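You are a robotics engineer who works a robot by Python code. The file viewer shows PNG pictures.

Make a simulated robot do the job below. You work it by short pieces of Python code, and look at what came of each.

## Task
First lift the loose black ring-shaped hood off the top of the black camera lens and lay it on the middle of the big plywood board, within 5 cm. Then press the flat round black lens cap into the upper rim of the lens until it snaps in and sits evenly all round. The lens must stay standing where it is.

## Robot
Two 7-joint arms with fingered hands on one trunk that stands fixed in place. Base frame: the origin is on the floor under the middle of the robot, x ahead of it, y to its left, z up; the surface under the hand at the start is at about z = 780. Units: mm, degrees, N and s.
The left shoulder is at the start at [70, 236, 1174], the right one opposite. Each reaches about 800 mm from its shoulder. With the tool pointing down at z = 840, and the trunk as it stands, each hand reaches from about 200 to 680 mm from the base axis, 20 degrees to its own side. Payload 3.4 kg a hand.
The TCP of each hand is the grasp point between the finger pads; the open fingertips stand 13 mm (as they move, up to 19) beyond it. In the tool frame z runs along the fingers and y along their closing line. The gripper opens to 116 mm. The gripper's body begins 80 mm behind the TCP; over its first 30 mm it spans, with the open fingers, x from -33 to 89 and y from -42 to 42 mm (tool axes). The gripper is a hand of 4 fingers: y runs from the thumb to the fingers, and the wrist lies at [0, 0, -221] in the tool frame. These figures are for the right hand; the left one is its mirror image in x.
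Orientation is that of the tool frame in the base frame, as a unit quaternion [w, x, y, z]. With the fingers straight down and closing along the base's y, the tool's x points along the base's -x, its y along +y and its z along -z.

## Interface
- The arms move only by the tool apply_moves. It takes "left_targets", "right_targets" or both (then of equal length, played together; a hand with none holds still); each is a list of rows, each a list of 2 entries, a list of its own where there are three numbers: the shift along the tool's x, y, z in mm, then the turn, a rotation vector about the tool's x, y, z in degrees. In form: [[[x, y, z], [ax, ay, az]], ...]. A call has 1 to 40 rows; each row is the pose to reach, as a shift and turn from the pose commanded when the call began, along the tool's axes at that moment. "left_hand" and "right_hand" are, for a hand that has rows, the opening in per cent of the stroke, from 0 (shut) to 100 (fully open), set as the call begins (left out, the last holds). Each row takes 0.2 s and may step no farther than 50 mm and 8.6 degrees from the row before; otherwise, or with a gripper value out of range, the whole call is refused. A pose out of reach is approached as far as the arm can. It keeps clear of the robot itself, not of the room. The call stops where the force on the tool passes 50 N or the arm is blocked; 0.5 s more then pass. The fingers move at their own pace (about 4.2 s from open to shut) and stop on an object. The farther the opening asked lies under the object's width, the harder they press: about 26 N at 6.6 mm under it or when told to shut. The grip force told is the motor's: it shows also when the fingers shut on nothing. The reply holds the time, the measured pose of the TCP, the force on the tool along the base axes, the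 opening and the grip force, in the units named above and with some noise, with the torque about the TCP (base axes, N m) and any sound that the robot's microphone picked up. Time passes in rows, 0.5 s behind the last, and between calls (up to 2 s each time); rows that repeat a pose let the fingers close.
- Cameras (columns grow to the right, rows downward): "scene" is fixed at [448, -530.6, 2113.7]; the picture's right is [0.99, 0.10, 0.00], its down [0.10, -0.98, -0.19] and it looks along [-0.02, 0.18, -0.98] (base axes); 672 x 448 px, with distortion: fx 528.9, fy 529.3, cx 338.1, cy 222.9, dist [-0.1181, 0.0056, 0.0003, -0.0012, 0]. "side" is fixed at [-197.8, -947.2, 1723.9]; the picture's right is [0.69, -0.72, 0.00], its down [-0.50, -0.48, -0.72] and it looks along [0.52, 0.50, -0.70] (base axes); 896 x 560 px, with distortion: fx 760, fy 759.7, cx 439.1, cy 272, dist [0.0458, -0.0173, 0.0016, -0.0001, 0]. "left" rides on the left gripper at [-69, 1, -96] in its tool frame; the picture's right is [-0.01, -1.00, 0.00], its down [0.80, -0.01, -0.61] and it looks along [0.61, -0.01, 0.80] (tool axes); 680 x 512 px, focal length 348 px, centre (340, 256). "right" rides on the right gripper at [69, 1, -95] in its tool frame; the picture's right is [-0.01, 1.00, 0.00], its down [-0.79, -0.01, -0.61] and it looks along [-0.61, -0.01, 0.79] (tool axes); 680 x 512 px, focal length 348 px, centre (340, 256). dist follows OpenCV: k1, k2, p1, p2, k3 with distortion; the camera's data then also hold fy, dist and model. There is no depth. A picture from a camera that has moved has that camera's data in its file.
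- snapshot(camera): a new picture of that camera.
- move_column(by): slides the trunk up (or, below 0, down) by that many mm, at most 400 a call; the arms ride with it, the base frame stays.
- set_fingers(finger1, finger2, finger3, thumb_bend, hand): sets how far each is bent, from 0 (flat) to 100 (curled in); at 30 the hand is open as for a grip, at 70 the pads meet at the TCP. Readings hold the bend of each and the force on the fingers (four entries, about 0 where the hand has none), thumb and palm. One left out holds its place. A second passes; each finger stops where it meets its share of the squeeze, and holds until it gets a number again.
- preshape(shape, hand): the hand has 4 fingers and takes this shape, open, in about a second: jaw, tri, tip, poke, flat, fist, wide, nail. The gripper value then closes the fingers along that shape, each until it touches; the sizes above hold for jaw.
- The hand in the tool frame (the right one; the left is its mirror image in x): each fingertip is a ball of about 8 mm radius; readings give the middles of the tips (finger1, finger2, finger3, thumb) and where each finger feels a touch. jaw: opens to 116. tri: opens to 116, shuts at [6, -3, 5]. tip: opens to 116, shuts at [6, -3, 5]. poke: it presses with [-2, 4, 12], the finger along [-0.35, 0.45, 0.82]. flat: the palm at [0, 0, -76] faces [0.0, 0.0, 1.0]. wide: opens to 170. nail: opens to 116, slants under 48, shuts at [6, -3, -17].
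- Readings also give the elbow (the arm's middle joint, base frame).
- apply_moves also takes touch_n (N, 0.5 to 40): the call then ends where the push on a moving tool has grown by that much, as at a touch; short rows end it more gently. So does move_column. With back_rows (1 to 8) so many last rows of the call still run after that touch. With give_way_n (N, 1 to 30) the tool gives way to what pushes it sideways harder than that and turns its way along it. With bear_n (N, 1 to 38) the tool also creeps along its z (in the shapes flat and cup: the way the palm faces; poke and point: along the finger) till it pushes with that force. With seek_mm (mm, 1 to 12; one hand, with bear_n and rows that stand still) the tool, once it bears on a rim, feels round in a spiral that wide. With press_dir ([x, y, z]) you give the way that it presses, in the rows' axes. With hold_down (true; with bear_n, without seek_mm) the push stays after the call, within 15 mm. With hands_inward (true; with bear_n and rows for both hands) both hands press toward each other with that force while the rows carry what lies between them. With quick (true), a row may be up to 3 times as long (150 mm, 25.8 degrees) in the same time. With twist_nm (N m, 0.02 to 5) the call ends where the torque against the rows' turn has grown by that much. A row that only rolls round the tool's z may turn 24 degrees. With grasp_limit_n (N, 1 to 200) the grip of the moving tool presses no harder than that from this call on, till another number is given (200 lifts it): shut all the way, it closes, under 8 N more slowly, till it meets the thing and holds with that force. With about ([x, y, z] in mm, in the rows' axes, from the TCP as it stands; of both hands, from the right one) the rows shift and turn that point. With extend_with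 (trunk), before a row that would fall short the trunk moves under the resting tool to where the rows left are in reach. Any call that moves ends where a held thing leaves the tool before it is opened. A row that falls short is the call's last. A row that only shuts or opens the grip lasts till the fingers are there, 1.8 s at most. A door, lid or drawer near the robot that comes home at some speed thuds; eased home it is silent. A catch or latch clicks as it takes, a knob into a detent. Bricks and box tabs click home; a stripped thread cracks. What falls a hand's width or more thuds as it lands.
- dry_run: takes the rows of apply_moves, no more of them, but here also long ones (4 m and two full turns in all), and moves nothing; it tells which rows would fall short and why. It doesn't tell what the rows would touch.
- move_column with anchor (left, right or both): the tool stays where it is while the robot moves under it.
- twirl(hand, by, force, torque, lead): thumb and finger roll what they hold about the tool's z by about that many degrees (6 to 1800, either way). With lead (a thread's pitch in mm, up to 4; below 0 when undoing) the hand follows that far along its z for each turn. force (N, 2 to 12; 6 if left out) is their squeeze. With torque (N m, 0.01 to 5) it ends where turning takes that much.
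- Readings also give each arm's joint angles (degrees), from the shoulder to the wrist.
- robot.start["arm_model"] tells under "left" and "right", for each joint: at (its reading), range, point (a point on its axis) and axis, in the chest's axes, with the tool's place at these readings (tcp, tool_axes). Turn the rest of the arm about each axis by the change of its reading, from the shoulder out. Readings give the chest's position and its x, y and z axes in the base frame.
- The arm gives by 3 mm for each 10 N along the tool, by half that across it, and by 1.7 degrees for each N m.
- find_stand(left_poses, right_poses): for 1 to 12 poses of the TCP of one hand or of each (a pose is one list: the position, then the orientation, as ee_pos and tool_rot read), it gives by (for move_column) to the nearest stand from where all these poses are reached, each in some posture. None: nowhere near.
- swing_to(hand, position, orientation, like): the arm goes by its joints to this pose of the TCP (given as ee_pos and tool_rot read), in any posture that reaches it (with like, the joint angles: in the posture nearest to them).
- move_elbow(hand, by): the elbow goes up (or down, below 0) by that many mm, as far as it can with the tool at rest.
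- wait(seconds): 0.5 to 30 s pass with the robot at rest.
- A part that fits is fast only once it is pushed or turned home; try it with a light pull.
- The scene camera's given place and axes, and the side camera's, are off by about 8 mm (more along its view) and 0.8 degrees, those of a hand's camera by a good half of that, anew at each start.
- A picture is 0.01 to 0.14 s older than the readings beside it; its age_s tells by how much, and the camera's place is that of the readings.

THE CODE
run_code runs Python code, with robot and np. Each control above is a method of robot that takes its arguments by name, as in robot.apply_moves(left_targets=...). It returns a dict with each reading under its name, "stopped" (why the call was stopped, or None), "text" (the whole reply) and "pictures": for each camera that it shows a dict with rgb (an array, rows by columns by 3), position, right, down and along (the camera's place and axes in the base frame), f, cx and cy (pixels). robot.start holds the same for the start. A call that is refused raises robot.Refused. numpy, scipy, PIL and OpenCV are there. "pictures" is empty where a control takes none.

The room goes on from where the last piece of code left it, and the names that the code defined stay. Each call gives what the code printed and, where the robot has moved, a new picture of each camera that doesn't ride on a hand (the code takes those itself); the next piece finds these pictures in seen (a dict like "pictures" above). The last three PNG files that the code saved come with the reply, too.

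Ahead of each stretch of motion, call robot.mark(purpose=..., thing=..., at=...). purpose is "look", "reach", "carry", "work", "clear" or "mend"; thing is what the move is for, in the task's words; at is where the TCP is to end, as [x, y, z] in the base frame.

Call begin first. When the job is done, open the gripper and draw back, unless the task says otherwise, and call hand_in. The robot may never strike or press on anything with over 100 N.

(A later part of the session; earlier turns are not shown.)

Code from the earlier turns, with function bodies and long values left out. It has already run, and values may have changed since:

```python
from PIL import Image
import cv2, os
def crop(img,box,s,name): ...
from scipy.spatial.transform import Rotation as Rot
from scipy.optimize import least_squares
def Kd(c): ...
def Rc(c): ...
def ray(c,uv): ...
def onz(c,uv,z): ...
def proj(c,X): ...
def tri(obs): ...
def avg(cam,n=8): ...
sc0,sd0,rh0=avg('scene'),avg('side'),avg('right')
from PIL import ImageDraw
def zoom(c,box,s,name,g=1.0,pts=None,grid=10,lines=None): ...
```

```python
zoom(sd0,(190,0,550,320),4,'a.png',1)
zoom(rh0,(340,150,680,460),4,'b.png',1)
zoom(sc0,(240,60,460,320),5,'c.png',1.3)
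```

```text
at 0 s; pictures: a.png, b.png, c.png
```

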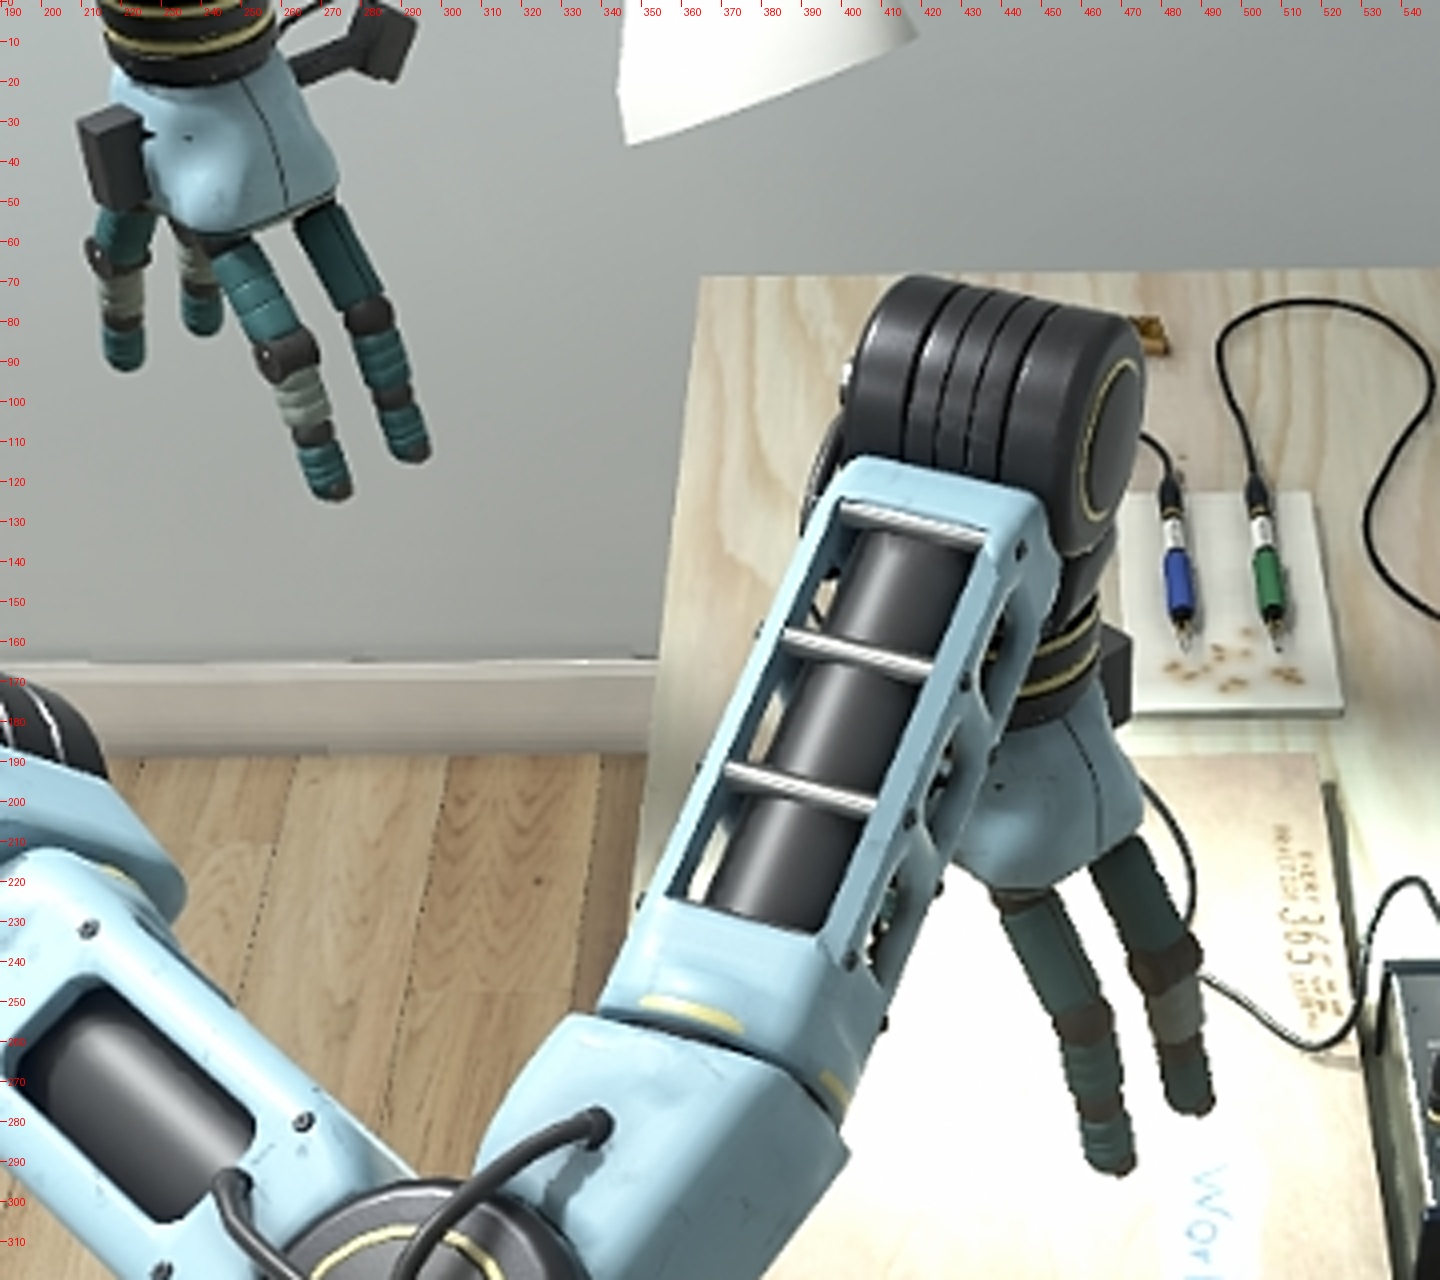

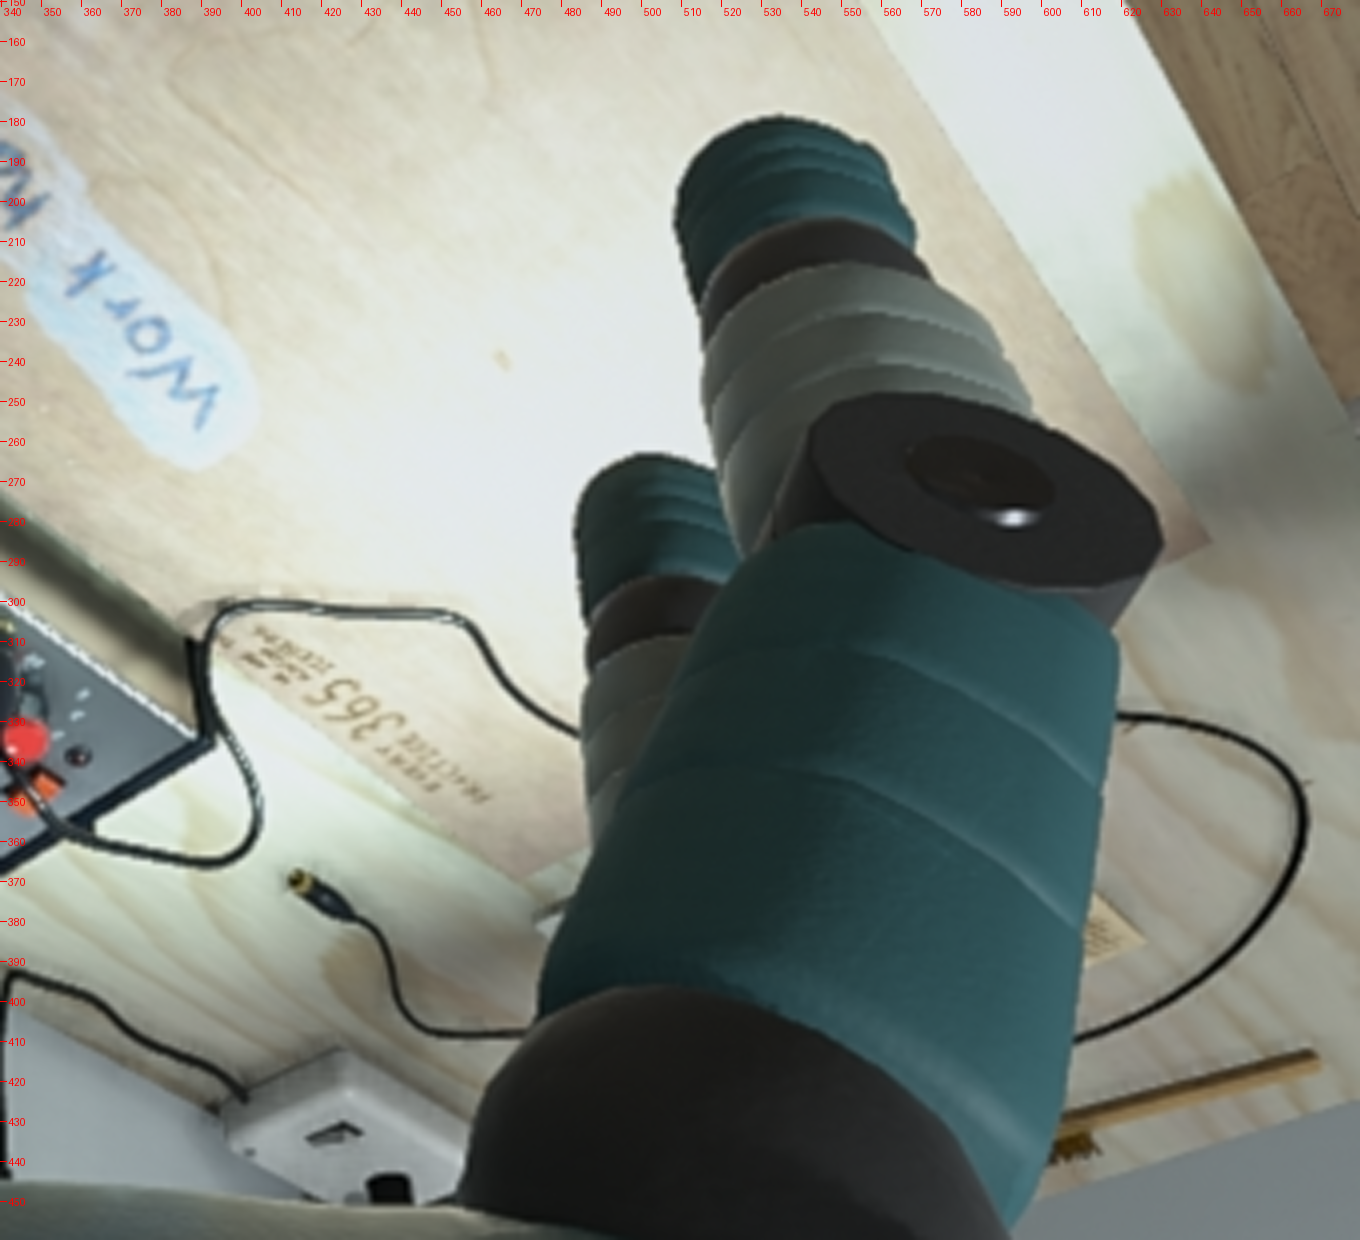

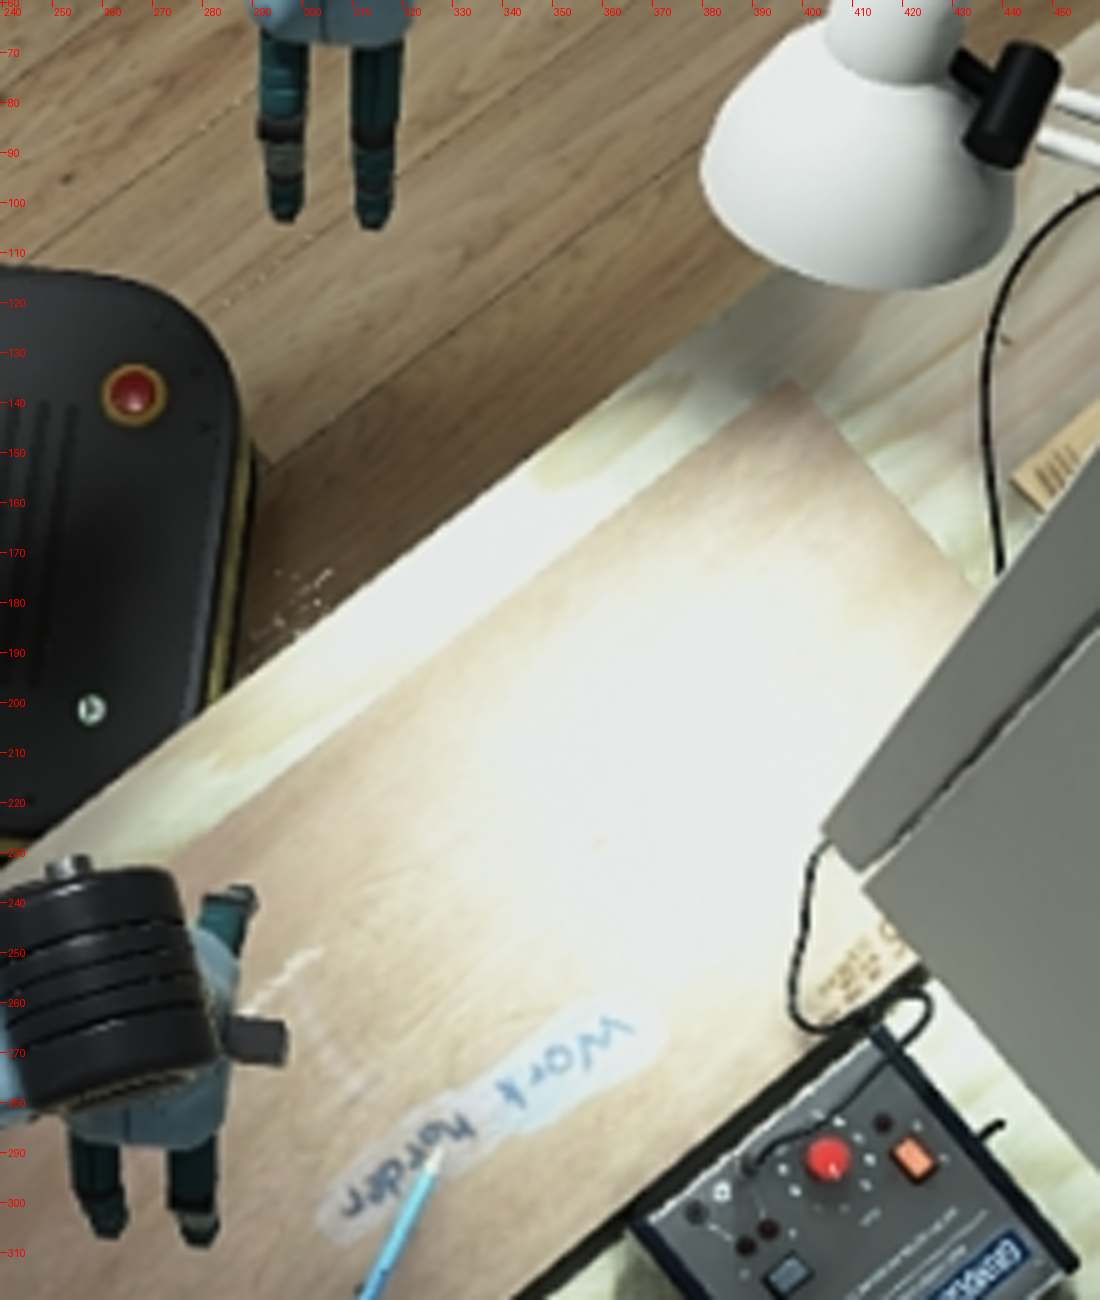

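```python
def zp(o,p): return (o[0]+(p[0]+.5)/o[2]-.5,o[1]+(p[1]+.5)/o[2]-.5)
def Rq(q): return Rot.from_quat([q[1],q[2],q[3],q[0]]).as_matrix()
S=robot.start
s1,r1,c1=(520,225,7),(235,245,6),(355,250,8)
s2,r2,c2=(340,440,4),(0,0,5),(195,275,6)
s3,r3,c3=(190,0,4),(340,150,4),(240,60,5)
OBS={}
def add(n,**k): OBS.setdefault(n,{}).update(k)
for n,a,b,c in [('knob',(291,236),(667,541),(405,334)),('led1',(285,186),(746,565),(492,277)),('led2',(341,402),(503,414),(309,447)),('led3',(347,443),(459,384),(273,473)),('scr1',(786,508),(119,544),(431,773)),('scr2',(684,143),(511,767),(741,498)),('l1',(588,142),(568,729),(697,445)),('l2',(660,142),(531,759),(733,487)),('l3',(757,508),(135,528),(415,759)),('l4',(683,508),(174,498),(379,716))]:
    add(n,sd=zp(s1,a),r0=zp(r1,b),sc=zp(c1,c))
for n,a,b,c in [('ptip1',(966,211),(384,458),(468,688)),('ptip2',(1093,209),(311,615),(531,771)),('bA',(873,84),(602,516),(510,573))]:
    add(n,sd=zp(s2,a),r0=zp(r2,b),sc=zp(c2,c))
add('home',sd=zp(s2,(384,141)),sc=zp(c2,(216,274)))
add('ptip3',sd=zp(s2,(687,418)),sc=zp(c2,(182,607)))
add('bC',r0=zp(r3,(1212,541)),sc=zp(c3,(790,374)))
add('spot',r0=zp(r3,(502,360)),sc=zp(c3,(598,843)))
add('shelf',sd=(627,93.5),sc=(357.3,349.3))
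def tipsW(r,h): return np.array(r[h+'_ee_pos'])+np.array(r[h+'_fingertips'])@Rq(r[h+'_tool_rot']).T
tl,tr=tipsW(S,'left'),tipsW(S,'right'); print(tl,tr)
KN=[('sd',tl[2],zp(s3,(331,481))),('sd',tl[3],zp(s3,(410,443))),('sd',tl[1],zp(s3,(124,351))),('sd',tl[0],zp(s3,(203,316))),
('sc',tl[2],zp(c3,(286,205))),('sc',tl[3],zp(c3,(373,212))),('sd',tr[3],zp(s3,(1111,1152))),('sd',tr[2],zp(s3,(1190,1092))),('sc',tr[3],zp(c3,(108,1219))),('sc',tr[2],zp(c3,(199,1228)))]
CAM={'sc':sc0,'sd':sd0,'r0':rh0}
for k,X,uv in KN: print(k,proj(CAM[k],X)[0]-uv)
def corr(c,d):
    c=dict(c); R=Rc(c); R2=Rot.from_rotvec(np.radians(d[3:6])).as_matrix()@R
    c['position']=np.array(c['position'])+R.T@d[:3]; c['right'],c['down'],c['along']=R2; return c
def cidx(k): return 0 if k=='sc' else 1 if k=='sd' else 2
def BA(extra=None):
    names=list(OBS)
    X0=np.array([tri([(CAM[k],uv) for k,uv in OBS[n].items()])[0] for n in names])
    def res(p):
        D=p[:18].reshape(3,6); X=p[18:].reshape(-1,3)
        C={k:corr(c,D[cidx(k)]) for k,c in CAM.items()}
        r=[]
        for k in C:
            ii=[i for i,n in enumerate(names) if k in OBS[n]]
            if ii: r+=list(((proj(C[k],X[ii])-np.array([OBS[names[i]][k] for i in ii]))/0.5).ravel())
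        for k,Y,uv in KN: r+=list((proj(C[k],Y)[0]-uv)/0.9)
        r+=list((D/np.array([[5,5,10,.5,.5,.5],[5,5,10,.5,.5,.5],[3,3,4,.3,.3,.3]])).ravel())
        if extra: r+=extra(dict(zip(names,X)))
        return np.array(r)
    o=least_squares(res,np.r_[np.zeros(18),X0.ravel()],loss='soft_l1',f_scale=2)
    D=o.x[:18].reshape(3,6); X=dict(zip(names,o.x[18:].reshape(-1,3)))
    sg=np.sqrt(np.diag(np.linalg.inv(o.jac.T@o.jac)))
    print('rms',np.sqrt(np.mean(o.fun**2)),'max',abs(o.fun).max()); print(D); print(sg[:18].reshape(3,6))
    for i,n in enumerate(X): print(n,X[n],sg[18+3*i:21+3*i])
    return D,X
D,X=BA()
```

```text
[[ 366.6   51.7 1095.3]
 [ 328.3   51.5 1096.9]
 [ 329.3  -80.2 1095.9]
 [ 366.9  -81.4 1095.7]] [[ 304.46 -371.04 1050.64]
 [ 342.66 -371.06 1050.26]
 [ 342.52 -502.46 1050.66]
 [ 305.02 -502.74 1051.24]]
sd [-6.12 -3.  ]
sd [-5.28 -2.83]
sd [-6.05 -2.9 ]
sd [-5.4  -2.17]
sc [ 6.86 -5.39]
sc [ 7.47 -4.5 ]
sd [-5.25 -2.89]
sd [-5.23 -2.66]
sc [ 7.14 -2.88]
sc [ 7.58 -2.77]
rms 0.5488498440126734 max 2.7383004001135345
[[  0.67  -0.91 -11.26  -0.32  -0.84   0.12]
 [  0.02  -0.53   2.46  -0.17   0.41   0.03]
 [ -0.12  -0.35 -10.95  -0.18   0.06   0.06]]
[[4.26 3.33 3.6  0.17 0.23 0.14]
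 [2.85 3.59 3.33 0.2  0.16 0.14]
 [1.75 1.93 2.15 0.23 0.21 0.17]]
knob [ 621.3  -431.82  844.31] [2.19 1.55 3.11]
led1 [ 647.92 -411.77  829.77] [2.32 1.61 3.24]
led2 [ 596.3  -468.27  829.27] [2.1  1.51 3.09]
led3 [ 586.14 -477.61  829.58] [2.06 1.49 3.06]
scr1 [ 642.06 -562.74  827.49] [2.25 1.62 3.19]
scr2 [ 730.69 -472.2   828.63] [2.65 1.7  3.42]
l1 [ 714.52 -456.15  828.74] [2.61 1.68 3.4 ]
l2 [ 728.04 -467.36  827.83] [2.64 1.7  3.43]
l3 [ 636.91 -558.25  827.38] [2.23 1.61 3.18]
l4 [ 624.13 -546.66  829.02] [2.19 1.58 3.14]
ptip1 [ 325.41 -702.52  779.63] [1.67 1.61 3.07]
ptip2 [ 356.14 -732.75  779.23] [1.74 1.7  3.16]
bA [ 333.81 -654.14  794.31] [1.63 1.51 2.93]
home [ 200.68 -546.22  791.15] [1.57 1.56 3.35]
ptip3 [ 202.01 -682.6   780.51] [1.75 1.61 3.72]
bC [574.8  -18.52 797.84] [2.42 3.26 4.2 ]
spot [ 496.51 -281.3   798.67] [2.05 1.86 3.93]
shelf [ 495.77 -565.03 1268.11] [1.48 1.21 1.8 ]
at 0 s; pictures: none, as the robot has not moved
```

```python
C={k:corr(c,D[cidx(k)]) for k,c in CAM.items()}
def circ(x,y,z,r,n=180):
    t=np.linspace(0,2*np.pi,n+1); return np.c_[x+r*np.cos(t),y+r*np.sin(t),np.full(n+1,z)]
def fitcirc(obs,p0,fix={}):
    idx=[i for i in range(4) if i not in fix]
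    def full(q):
        p=np.array(p0,float); p[idx]=q
        for i,v in fix.items(): p[i]=v
        return p
    def res(q):
        p=full(q); return [np.linalg.norm(onz(c,uv,p[2])[:2]-p[:2])-p[3] for c,uv in obs]
    o=least_squares(res,np.array(p0,float)[idx],loss='soft_l1'); return full(o.x),np.std(o.fun)
za,zb,zc=(540,280,6),(100,90,4),(270,310,8)
obs=[(C['sd'],zp(za,p)) for p in [(350,81),(270,98),(218,150),(208,200),(240,272),(300,310),(380,325),(460,312),(520,268),(538,215),(505,140),(440,98)]]
obs+=[(C['sc'],zp(zc,p)) for p in [(602,305),(745,158),(888,300),(645,200),(846,200),(846,403)]]
obs+=[(C['r0'],zp(zb,p)) for p in [(500,971),(440,963),(560,964),(470,769),(540,785),(600,840),(620,900)]]
hood,e=fitcirc(obs,[512,-586,900,40]); print('hood',hood,e)
obs=[(C['sd'],zp(za,p)) for p in [(245,372),(290,398),(335,411),(420,411),(465,395)]]+[(C['r0'],zp(zb,p)) for p in [(440,697),(465,691),(520,690),(580,712),(622,750)]]
print('gold',fitcirc(obs,[512,-586,860,37],{0:hood[0],1:hood[1]}))
obs=[(C['sd'],zp(za,p)) for p in [(225,790),(150,808),(320,822),(385,920),(345,1005),(250,1040),(150,1010)]]
obs+=[(C['sc'],zp(zc,p)) for p in [(180,470),(293,585),(406,470),(373,388),(373,550),(213,551)]]
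obs+=[(C['r0'],zp(zb,p)) for p in [(107,250),(135,192),(195,170),(130,325),(367,315),(350,375)]]
cap,e=fitcirc(obs,[396,-647,785,35]); print('cap',cap,e)
zb_=795
bA=X['bA']; bB=onz(C['sd'],zp(s2,(75,96)),zb_); bC=onz(C['sc'],OBS['bC']['sc'],zb_); bD=onz(C['sd'],zp(s3,(1316,754)),zb_)
print(bA,bB,bC,bD,(bA+bC)/2,(bB+bD)/2, np.linalg.norm(bA-bB),np.linalg.norm(bA-bD),np.degrees(np.arctan2(*(bD-bA)[1::-1])))
u=(bD-bA); u[2]=0; u/=np.linalg.norm(u); v=np.array([u[1],-u[0],0])
print('u,v',u,v,'cap rel',(cap[:3]-bA)@u,(cap[:3]-bA)@v,'lens rel',(hood[:3]-bA)@u,(hood[:3]-bA)@v,'shelf',(X['shelf']-bA)@u,(X['shelf']-bA)@v)
for p in [(403,262),(420,322),(540,280),(535,217)]:
    q=onz(C['sc'],zp(zc,p),790); print('eraser',q,(q-bA)@u,(q-bA)@v)
for p in [(85,430),(415,840),(203,680)]:
    q=onz(C['sc'],zp(c1,p),828); print('box',q,(q-bA)@u,(q-bA)@v)
for p in [(301.3,344.3),(327.5,288.5)]:
    q=onz(C['sc'],p,799); print('pencil',q,(q-bA)@u,(q-bA)@v)
for n in ['ptip1','ptip2']: q=X[n]; print(n,(q-bA)@u,(q-bA)@v)
L=lambda c:[proj(c,circ(*hood)),proj(c,circ(*cap)),proj(c,circ(hood[0],hood[1],777,32))]
zoom(C['sd'],(540,280,660,465),6,'a.png',0.5,lines=L(C['sd']))
zoom(C['r0'],(100,90,290,350),4,'b.png',0.5,lines=L(C['r0']))
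```

```text
hood [ 528.35 -573.83  885.31   40.91] 0.9649929959678755
gold (array([ 528.35, -573.83,  849.03,   38.88]), np.float64(0.7822884778984888))
cap [ 401.05 -642.32  781.63   35.22] 0.5316396493171974
[ 333.81 -654.14  794.31] [ 137.   -458.37  795.  ] [574.5  -16.74 795.  ] [ 771.   -217.56  795.  ] [ 454.16 -335.44  794.65] [ 454.   -337.97  795.  ] 277.59399866033306 617.8408242289072 44.959673415136436
u,v [0.71 0.71 0.  ] [ 0.71 -0.71  0.  ] cap rel 55.930254361926785 39.15604790082046 lens rel 194.40350451912573 80.64393882274814 shelf 177.57016652686104 51.39514376556844
eraser [ 428.  -575.8  790. ] 122.0001221313383 11.124073179718792
eraser [ 435.21 -593.44  790.  ] 114.6360377737298 28.705249063945338
eraser [ 470.75 -576.88  790.  ] 151.4930892188046 42.1002226612467
eraser [ 467.2  -557.88  790.  ] 162.404401912384 26.14596409302098
box [ 527.98 -470.31  828.  ] 267.28716244977494 7.130133826593151
box [ 638.99 -582.69  828.  ] 266.43522223331007 165.08668703501195
box [ 570.76 -541.49  828.  ] 247.26204343807564 87.72420055034992
pencil [ 383.11 -585.12  799.  ] 83.65538453811355 -14.000478564683391
pencil [ 432.49 -442.08  799.  ] 219.66850986479312 -80.31807115819967
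ptip1 -40.13418538228921 28.299198940073584
ptip2 -39.74912011169912 71.41049562931805
at 0 s; pictures: a.png, b.png
```

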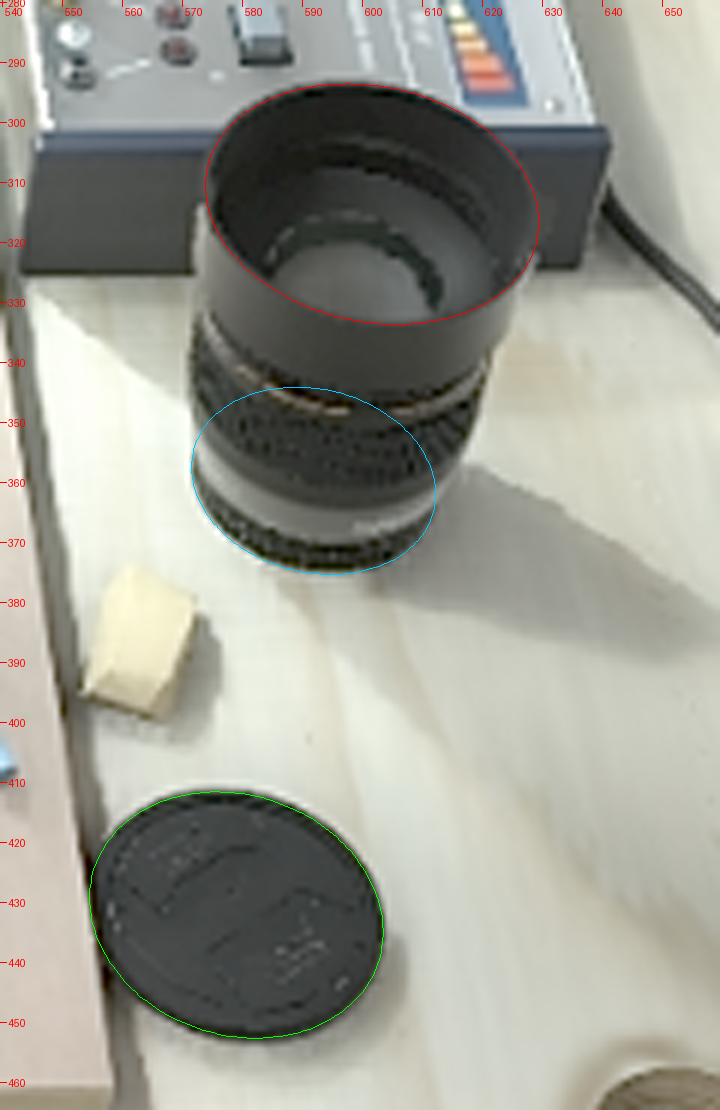

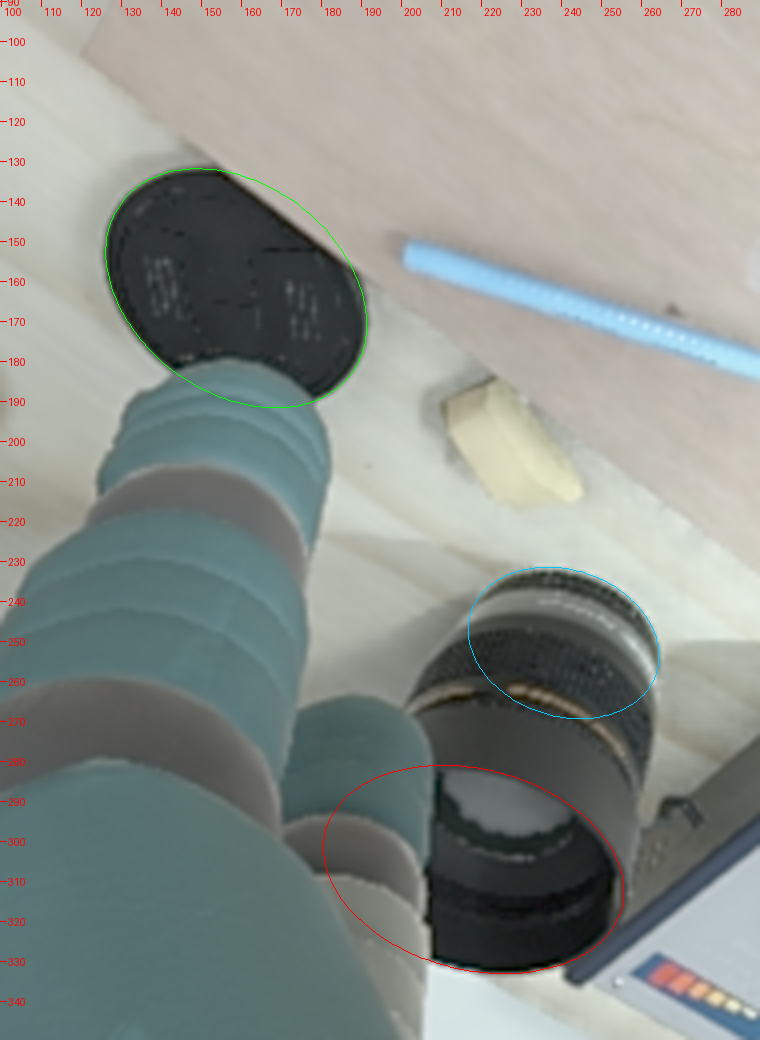

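```python
def Rdown(yaw,tilt=0):
    return Rot.from_euler('z',yaw,degrees=True).as_matrix()@np.diag([-1.,1,-1])@Rot.from_euler('y',tilt,degrees=True).as_matrix()
def qR(R):
    q=Rot.from_matrix(R).as_quat(); return [float(q[3]),float(q[0]),float(q[1]),float(q[2])]
def row(p0,R0,p,R):
    return [[float(a) for a in R0.T@(np.array(p,float)-p0)],[float(a) for a in np.degrees(Rot.from_matrix(R0.T@R).as_rotvec())]]
p0=np.array(S['right_ee_pos']);R0=Rq(S['right_tool_rot'])
RG=Rdown(-45)
poses=[[528.3,-573.8,925],[528.3,-573.8,877],[528.3,-573.8,862],[454,-337,820],[401,-642,788]]
try:
    r=robot.dry_run(right_targets=[row(p0,R0,p,RG) for p in poses]); print(r['text'])
except Exception as e: print(e)
try:
    r=robot.find_stand(right_poses=[p+qR(RG) for p in poses]); print(r)
    r=robot.find_stand(right_poses=[p+qR(RG) for p in poses+[[534,-578,860]]]); print(r)
except Exception as e: print(e)
print('lamp',tri([(C['sc'],(381,95)),(C['sd'],(346,36))]))
```

```text
right hand would fall short: row 1, 2, 3, 4, 5 (row 1: joint 1 at its end (1 is at the shoulder); short by 7.0 mm and 1.0 degrees; another posture of the arm reaches the last pose; with extend_with the robot looks for a place from which the rows are in reach)
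right fingertips at the last pose, as now bent (base frame): [[433.0, -581.0, 785.0], [460.0, -608.0, 785.0], [367.0, -701.0, 785.0], [340.0, -675.0, 785.0]]
{'stopped': None, 'text': 'by: None', 'by': None, 'pictures': {}}
{'stopped': None, 'text': 'by: None', 'by': None, 'pictures': {}}
lamp (array([ 496.24,  -76.07, 1165.11]), [7.1, 7.1])
at 0 s; pictures: scene, side
```

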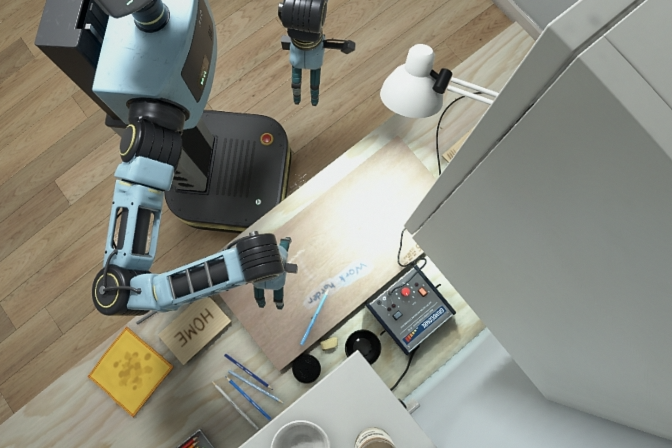

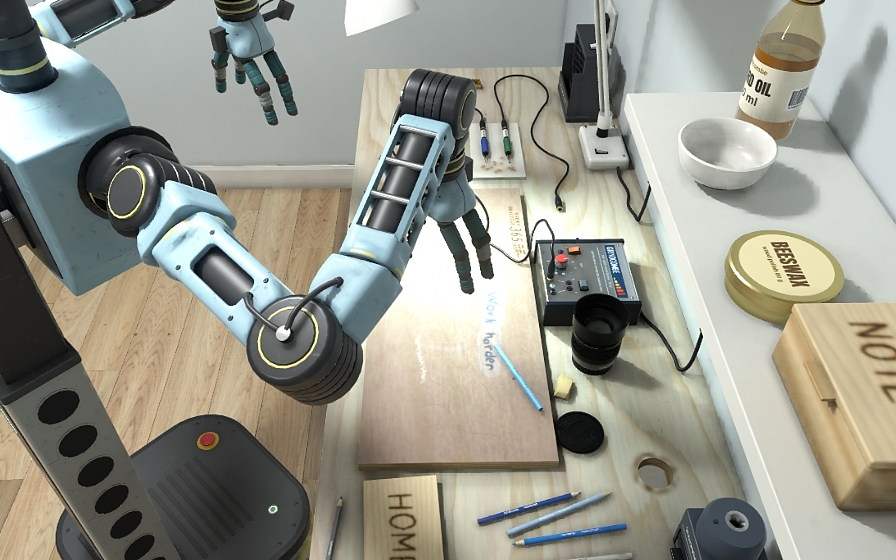

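```python
AM=S['arm_model']['right']
chest0=np.array(S['chest position']); CA=np.array(S['chest axes']).T
rng=np.array(AM['range'])
def fk(q,chest=None):
    chest=chest0 if chest is None else chest
    R=np.eye(3);t=np.zeros(3);pts=[]
    for i in range(7):
        a=np.array(AM['axis'][i]);a=a/np.linalg.norm(a);p=np.array(AM['point'][i])
        pts.append(R@p+t)
        Ri=Rot.from_rotvec(a*np.radians(q[i]-AM['at'][i])).as_matrix()
        t=t+R@(p-Ri@p);R=R@Ri
    return chest+CA@(R@np.array(AM['tcp'])+t),CA@R@np.array(AM['tool_axes']).T,np.array([chest+CA@p for p in pts])
print(fk(AM['at']))
def ik(p,R,q0,chest=None,w=0.01):
    def res(q):
        a,b,_=fk(q,chest); return np.r_[a-p,np.degrees(Rot.from_matrix(R.T@b).as_rotvec())*4,w*(q-q0)]
    o=least_squares(res,np.clip(q0,rng[:,0]+.1,rng[:,1]-.1),bounds=(rng[:,0],rng[:,1])); return o.x,np.linalg.norm(o.fun[:6])
for p in poses:
    print(p,robot.find_stand(right_poses=[p+qR(RG)])['by'])
    for q0 in [AM['at'],[30,50,0,30,-40,80,60],[70,40,-40,30,0,80,0],[0,60,70,30,-80,80,60]]:
        q,e=ik(np.array(p),RG,np.array(q0,float)); print('   ',q,round(e,2),fk(q)[2][3])
```

```text
(array([ 320.56, -436.35, 1058.07]), array([[-1., -0.,  0.],
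       [-0.,  1., -0.],
       [-0., -0., -1.]]), array([[  69.43, -170.39, 1174.4 ],
       [  69.45, -237.29, 1174.39],
       [  57.84, -317.67, 1162.68],
       [  56.05, -510.55, 1147.08],
       [ 147.04, -505.1 , 1191.11],
       [ 320.3 , -436.11, 1279.57],
       [ 320.39, -436.12, 1224.57]]))
[528.3, -573.8, 925] None
    [-66.   140.32   0.24  41.36 -16.49  67.23 104.15] 6.95 [ 273.5  -411.68 1233.9 ]
    [  72.4    50.15  -48.49   32.85 -119.44   94.9   112.3 ] 0.0 [ 257.84 -433.53 1134.54]
    [ 89.02  53.37 -96.82  32.83 -83.91  85.38 114.25] 0.01 [ 255.25 -439.83 1167.82]
    [  65.01   39.93   -5.56   32.88 -158.56  101.73  104.39] 0.01 [ 273.15 -410.69 1110.89]
[528.3, -573.8, 877] None
    [-66.   138.86   0.07  49.73 -18.18  56.9  105.74] 19.58 [ 269.31 -417.08 1232.03]
    [  69.36   47.76  -50.89   27.59 -116.97   88.25  110.5 ] 0.0 [ 263.18 -424.85 1120.72]
    [  83.96   50.16 -100.92   27.55  -77.88   79.41  111.65] 0.02 [ 264.49 -429.29 1148.3 ]
    [  62.64   38.51   -4.83   27.62 -158.82   94.61  103.49] 0.01 [ 273.91 -405.69 1100.7 ]
[528.3, -573.8, 862] None
    [-66.   138.34   0.05  52.26 -18.9   53.65 106.32] 24.62 [ 267.81 -418.94 1231.36]
    [  69.33   46.27  -52.67   24.18 -115.69   85.79  109.21] 0.01 [ 267.79 -419.18 1118.12]
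    [  82.2    48.15 -102.7    24.13  -75.06   77.75  109.96] 0.02 [ 269.88 -422.41 1140.59]
    [  63.09   37.89   -4.94   24.23 -159.26   91.66  102.85] 0.02 [ 276.13 -403.3  1101.47]
[454, -337, 820] 0.0
    [-66.   125.63  33.43  99.02 -79.6   52.38 169.13] 0.01 [ 236.48 -450.3  1222.57]
    [  25.49   52.    -29.44   98.99 -123.26   96.41  160.14] 0.01 [ 169.18 -444.14 1023.2 ]
    [  52.16   64.77  -66.84   98.98 -107.04   80.99  167.34] 0.01 [ 187.16 -473.46 1097.25]
    [  16.19   27.67   -3.57   99.   -149.99  112.35  142.91] 0.01 [ 164.64 -362.74  949.02]
[401, -642, 788] -100.0
    [  23.29   53.02    4.24   49.27 -135.35   88.8   101.3 ] 0.02 [ 160.05 -457.02 1036.18]
    [  30.18   67.01  -31.88   49.24 -105.44   77.55  107.92] 0.0 [ 151.15 -483.13 1082.33]
    [ 57.53  73.31 -80.68  49.23 -82.2   67.56 108.61] 0.01 [ 160.97 -491.12 1121.68]
    [  23.63   51.1     7.93   49.26 -139.39   89.98  100.01] 0.0 [ 163.03 -452.61 1031.31]
at 0 s; pictures: scene, side
```

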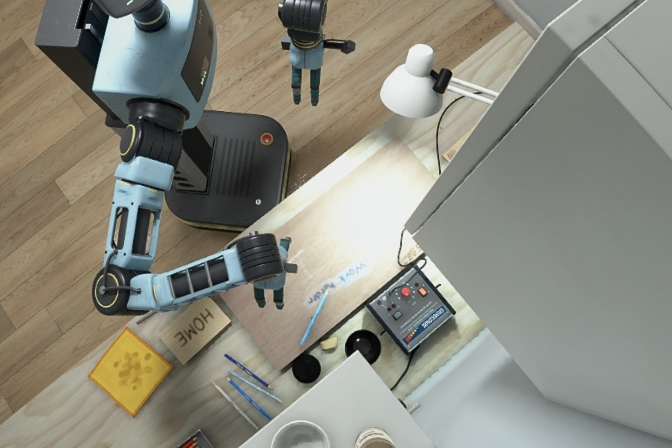

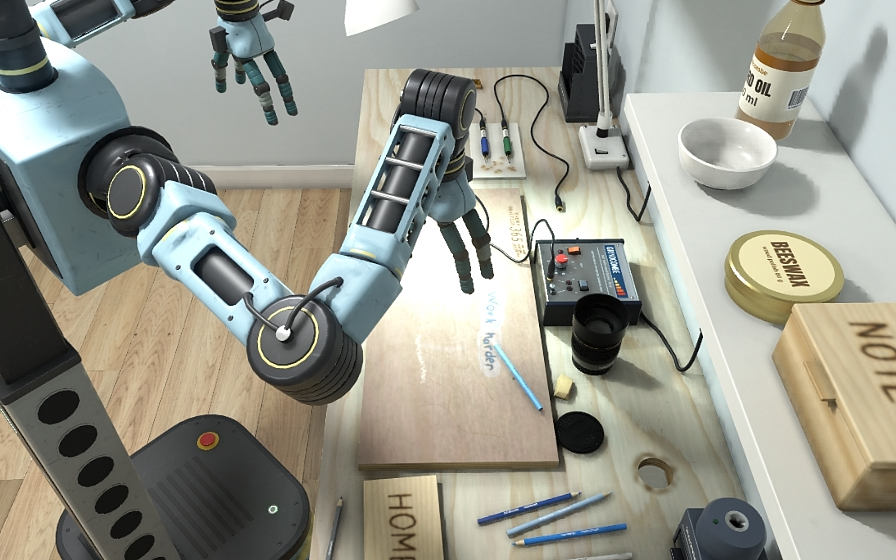

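```python
def dry(ps,p0=p0,R0=R0):
    try:
        r=robot.dry_run(right_targets=[row(p0,R0,p,R) for p,R in ps]); return r['text'].split('\n')[0]
    except Exception as e: return str(e)
for p in poses[:3]: print(p,dry([(p,RG)]))
for via,yaw in [([340,-445,960],-10),([400,-480,950],-20),([330,-440,900],-10),([430,-500,930],-30)]:
    print(via,dry([(via,Rdown(yaw))]+[(p,RG) for p in poses[:3]]))
for t in [-5,-10,-15]:
    print(t,Rdown(-45,t)[:,2],dry([(poses[1],Rdown(-45,t))]),robot.find_stand(right_poses=[poses[1]+qR(Rdown(-45,t))])['by'])
```

```text
[528.3, -573.8, 925] right hand would fall short: row 1 (row 1: joint 1 at its end (1 is at the shoulder); short by 7.0 mm and 1.0 degrees; another posture of the arm reaches the last pose; with extend_with the robot looks for a place from which the rows are in reach)
[528.3, -573.8, 877] right hand would fall short: row 1 (row 1: joint 1 at its end (1 is at the shoulder); short by 26.0 mm and 4.0 degrees; another posture of the arm reaches the last pose; with extend_with the robot looks for a place from which the rows are in reach)
[528.3, -573.8, 862] right hand would fall short: row 1 (row 1: joint 1 at its end (1 is at the shoulder); short by 31.0 mm and 4.0 degrees; another posture of the arm reaches the last pose; with extend_with the robot looks for a place from which the rows are in reach)
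[340, -445, 960] right hand would fall short: row 2, 3, 4 (row 2: joint 1 at its end (1 is at the shoulder); short by 9.0 mm and 1.0 degrees; another posture of the arm reaches the last pose; with extend_with the robot looks for a place from which the rows are in reach)
[400, -480, 950] right hand would fall short: row 2, 3, 4 (row 2: joint 1 at its end (1 is at the shoulder); short by 8.0 mm and 1.0 degrees; another posture of the arm reaches the last pose; with extend_with the robot looks for a place from which the rows are in reach)
[330, -440, 900] right hand would fall short: row 2, 3, 4 (row 2: joint 1 at its end (1 is at the shoulder); short by 8.0 mm and 1.0 degrees; another posture of the arm reaches the last pose; with extend_with the robot looks for a place from which the rows are in reach)
[430, -500, 930] right hand would fall short: row 2, 3, 4 (row 2: joint 1 at its end (1 is at the shoulder); short by 8.0 mm and 1.0 degrees; another posture of the arm reaches the last pose; with extend_with the robot looks for a place from which the rows are in reach)
-5 [ 0.06 -0.06 -1.  ] right hand would fall short: row 1 (row 1: joint 1 at its end (1 is at the shoulder); short by 8.0 mm and 1.0 degrees; another posture of the arm reaches the last pose; with extend_with the robot looks for a place from which the rows are in reach) -100.0
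-10 [ 0.12 -0.12 -0.98] every row is in reach -100.0
-15 [ 0.18 -0.18 -0.97] every row is in reach -100.0
at 0 s; pictures: scene, side
```

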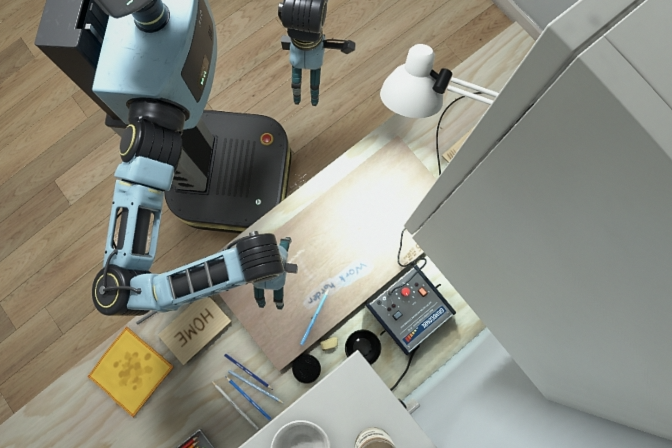

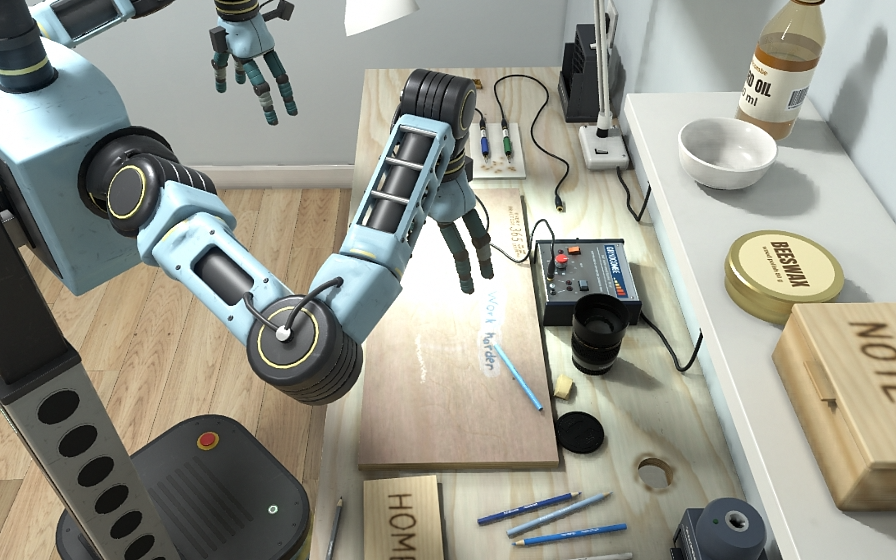

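```python
ch=chest0+[0,0,-80]
via=np.array([455,-505,950.])
for q0 in ([40,55,-30,70,-120,100,125],[60,60,-50,70,-110,100,125],[20,60,0,70,-120,110,120]):
    q1,e=ik(via,RG,np.array(q0,float),ch); print(q1,e)
    for t in np.linspace(0,1,9):
        q=np.array(AM['at'])*(1-t)+q1*t; p,R,pts=fk(q,ch); print('   ',p,R[:,2],'elbow',pts[3],'wrist',pts[5])
    q=q1
    for p in poses:
        q,e=ik(np.array(p),RG,q,ch); print('  ->',p,q,round(e,2),fk(q,ch)[2][3])
```

```text
[  55.13   68.8   -28.97   81.23 -107.63  115.    136.97] 0.0016667167293865969
    [ 320.56 -436.35  978.07] [ 0. -0. -1.] elbow [  56.05 -510.55 1067.08] wrist [ 320.3  -436.11 1199.57]
    [ 333.97 -451.93  970.74] [ 0.02  0.04 -1.  ] elbow [  62.5  -509.28 1054.81] wrist [ 330.25 -460.29 1192.05]
    [ 348.55 -464.35  961.91] [ 0.03  0.07 -1.  ] elbow [  72.59 -507.52 1043.77] wrist [ 342.5  -480.15 1182.77]
    [ 364.65 -473.61  952.83] [ 0.03  0.1  -0.99] elbow [  86.02 -505.23 1034.99] wrist [ 357.53 -494.99 1173.19]
    [ 382.23 -480.22  944.89] [ 0.03  0.11 -0.99] elbow [ 102.22 -502.43 1029.42] wrist [ 375.27 -504.62 1164.93]
    [ 400.9  -485.16  939.45] [ 0.03  0.11 -0.99] elbow [ 120.36 -499.15 1027.83] wrist [ 395.08 -509.37 1159.55]
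    [ 419.91 -489.85  937.78] [ 0.02  0.09 -1.  ] elbow [ 139.41 -495.46 1030.78] wrist [ 415.89 -510.1  1158.32]
    [ 438.33 -495.91  940.98] [ 0.01  0.06 -1.  ] elbow [ 158.19 -491.44 1038.53] wrist [ 436.34 -508.09 1162.14]
    [ 455. -505.  950.] [ 0.  0. -1.] elbow [ 175.49 -487.22 1051.05] wrist [ 454.95 -504.97 1171.5 ]
  -> [528.3, -573.8, 925] [  82.13   48.52  -44.45   30.99 -127.63  104.43  110.39] 0.02 [ 266.52 -428.89 1087.78]
  -> [528.3, -573.8, 877] [  74.59   49.59  -43.1    33.55 -125.09   99.72  111.72] 0.0 [ 260.22 -432.84 1063.47]
  -> [528.3, -573.8, 862] [  72.69   49.5   -42.87   33.46 -124.57   98.02  111.77] 0.0 [ 259.35 -432.6  1057.2 ]
  -> [454, -337, 820] [  44.99   63.44  -44.7   104.07 -107.18   97.61  166.82] 0.0 [ 182.99 -472.9  1009.62]
  -> [401, -642, 788] [ 38.67  77.87 -41.56  59.29 -97.01  83.26 112.55] 0.0 [ 133.66 -500.65 1048.49]
[  64.23   72.91  -43.02   81.23 -101.3   110.54  138.22] 0.0011887964954088919
    [ 320.56 -436.35  978.07] [ 0. -0. -1.] elbow [  56.05 -510.55 1067.08] wrist [ 320.3  -436.11 1199.57]
    [ 336.13 -446.38  969.09] [ 0.01  0.05 -1.  ] elbow [  64.94 -509.5  1055.99] wrist [ 333.53 -457.16 1190.32]
    [ 352.95 -454.13  959.64] [ 0.02  0.09 -1.  ] elbow [  76.84 -508.02 1047.02] wrist [ 348.87 -473.73 1180.23]
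    [ 370.88 -460.05  950.78] [ 0.02  0.12 -0.99] elbow [  91.2  -506.12 1041.  ] wrist [ 366.28 -485.63 1170.75]
    [ 389.48 -465.05  943.59] [ 0.02  0.13 -0.99] elbow [ 107.23 -503.85 1038.61] wrist [ 385.21 -493.26 1163.25]
    [ 408.1  -470.47  939.07] [ 0.01  0.12 -0.99] elbow [ 123.97 -501.28 1040.29] wrist [ 404.76 -497.51 1158.89]
    [ 425.9  -477.87  938.1 ] [ 0.01  0.1  -1.  ] elbow [ 140.35 -498.53 1046.23] wrist [ 423.75 -499.76 1158.51]
    [ 441.93 -488.9   941.5 ] [ 0.    0.06 -1.  ] elbow [ 155.28 -495.7  1056.34] wrist [ 440.92 -501.66 1162.63]
    [ 455. -505.  950.] [-0.  0. -1.] elbow [ 167.69 -492.93 1070.22] wrist [ 454.95 -504.97 1171.5 ]
  -> [528.3, -573.8, 925] [  85.05   50.12  -55.19   30.98 -118.74  102.54  111.66] 0.01 [ 263.46 -432.09 1093.99]
  -> [528.3, -573.8, 877] [  77.82   51.39  -54.21   33.55 -116.2    97.59  112.99] 0.0 [ 257.45 -436.52 1070.92]
  -> [528.3, -573.8, 862] [  75.93   51.32  -54.04   33.46 -115.65   95.87  113.02] 0.0 [ 256.8  -436.31 1064.75]
  -> [454, -337, 820] [  55.65   67.    -58.32  104.06 -102.49   92.59  168.16] 0.0 [ 184.62 -479.5  1033.91]
  -> [401, -642, 788] [ 49.93  79.74 -57.33  59.29 -92.16  80.67 112.76] 0.0 [ 134.77 -502.08 1059.67]
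[  55.13   68.8   -28.96   81.24 -107.63  115.    136.97] 0.006470354913535287
    [ 320.56 -436.35  978.07] [ 0. -0. -1.] elbow [  56.05 -510.55 1067.08] wrist [ 320.3  -436.11 1199.57]
    [ 333.97 -451.93  970.74] [ 0.02  0.04 -1.  ] elbow [  62.5  -509.28 1054.81] wrist [ 330.25 -460.29 1192.05]
    [ 348.54 -464.35  961.91] [ 0.03  0.07 -1.  ] elbow [  72.58 -507.52 1043.77] wrist [ 342.5  -480.15 1182.77]
    [ 364.64 -473.61  952.83] [ 0.03  0.1  -0.99] elbow [  86.02 -505.23 1034.99] wrist [ 357.53 -494.99 1173.19]
    [ 382.23 -480.22  944.89] [ 0.03  0.11 -0.99] elbow [ 102.22 -502.43 1029.41] wrist [ 375.26 -504.62 1164.93]
    [ 400.89 -485.16  939.45] [ 0.03  0.11 -0.99] elbow [ 120.36 -499.15 1027.83] wrist [ 395.07 -509.37 1159.55]
    [ 419.91 -489.85  937.78] [ 0.02  0.09 -1.  ] elbow [ 139.41 -495.46 1030.77] wrist [ 415.88 -510.1  1158.32]
    [ 438.32 -495.92  940.98] [ 0.01  0.06 -1.  ] elbow [ 158.19 -491.45 1038.52] wrist [ 436.33 -508.09 1162.14]
    [ 455. -505.  950.] [ 0.  0. -1.] elbow [ 175.49 -487.22 1051.04] wrist [ 454.95 -504.97 1171.5 ]
  -> [528.3, -573.8, 925] [  82.13   48.52  -44.44   30.99 -127.64  104.43  110.39] 0.02 [ 266.52 -428.89 1087.77]
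  -> [528.3, -573.8, 877] [  74.58   49.59  -43.1    33.55 -125.09   99.72  111.72] 0.0 [ 260.22 -432.84 1063.47]
  -> [528.3, -573.8, 862] [  72.69   49.5   -42.86   33.46 -124.57   98.02  111.77] 0.0 [ 259.35 -432.6  1057.19]
  -> [454, -337, 820] [  44.99   63.44  -44.7   104.07 -107.19   97.62  166.82] 0.0 [ 182.99 -472.9  1009.62]
  -> [401, -642, 788] [ 38.67  77.87 -41.55  59.29 -97.01  83.27 112.55] 0.0 [ 133.66 -500.65 1048.49]
at 0 s; pictures: none, as the robot has not moved
```

```python
def show(r):
    print('t',r.get('time'),'stopped',r['stopped'])
    for k in ['ee_pos','tool_rot','contact_force','ft_torque','finger_gap','finger_force','bend','finger forces','fingertips','joint angles','elbow']: print(' ',k,r.get('right_'+k))
    print('  chest',r.get('chest position'))
    for l in r['text'].split('\n'):
        if not l.startswith(('left_','time','chest','trunk')) and l.split(':')[0] not in ['right_'+k for k in ['ee_pos','tool_rot','contact_force','ft_torque','finger_gap','finger_force','bend','finger forces','fingertips','joint angles','elbow','shape']]: print('  >',l)
robot.mark(purpose='reach',thing='the black ring-shaped hood',at=[528,-574,877])
r=robot.move_column(by=-70); show(r)
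if not r['stopped']:
    r=robot.swing_to(hand='right',position=[455,-505,945],orientation=qR(RG),like=[62,72,-43,81,-101,108,138]); show(r)
    rh1=avg('right',6); st1=r
    zoom(rh1,(0,0,680,512),2,'a.png',0.6,grid=20)
```

```text
t 1.4 stopped None
  ee_pos [321.4, -436.6, 986.4]
  tool_rot [-0.001, -0.001, 1.0, 0.001]
  contact_force [0.3, 0.2, 0.9]
  ft_torque [0.0, -0.03, 0.0]
  finger_gap 115.8
  finger_force 0.1
  bend [30.0, 30.0, 30.0, 30.0]
  finger forces [0.0, 0.0, 0.0, 0.0, 0.1, 0.1]
  fingertips [[18.8, 65.7, 5.2], [-19.4, 65.6, 5.5], [-19.0, -65.8, 5.1], [18.5, -66.0, 4.6]]
  joint angles [-45.4, 78.6, 70.8, 120.4, -84.3, 115.5, 111.6]
  elbow [57.9, -511.6, 1076.0]
  chest [1.3, -2.5, 1102.2]
t 5.0 stopped None
  ee_pos [455.1, -505.7, 945.7]
  tool_rot [-0.002, 0.382, 0.924, 0.0]
  contact_force [-0.1, 0.0, 0.1]
  ft_torque [-0.02, -0.03, -0.02]
  finger_gap 115.8
  finger_force 0.1
  bend [30.0, 30.0, 30.0, 30.0]
  finger forces [0.0, 0.0, 0.0, 0.0, 0.0, 0.0]
  fingertips [[18.8, 65.7, 5.2], [-19.4, 65.6, 5.5], [-19.0, -65.8, 5.1], [18.5, -66.0, 4.6]]
  joint angles [60.6, 74.0, -41.5, 82.7, -100.8, 108.7, 138.6]
  elbow [162.6, -494.1, 1076.1]
  chest [2.1, -1.9, 1103.4]
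at 5 s; pictures: scene, side, a.png
```

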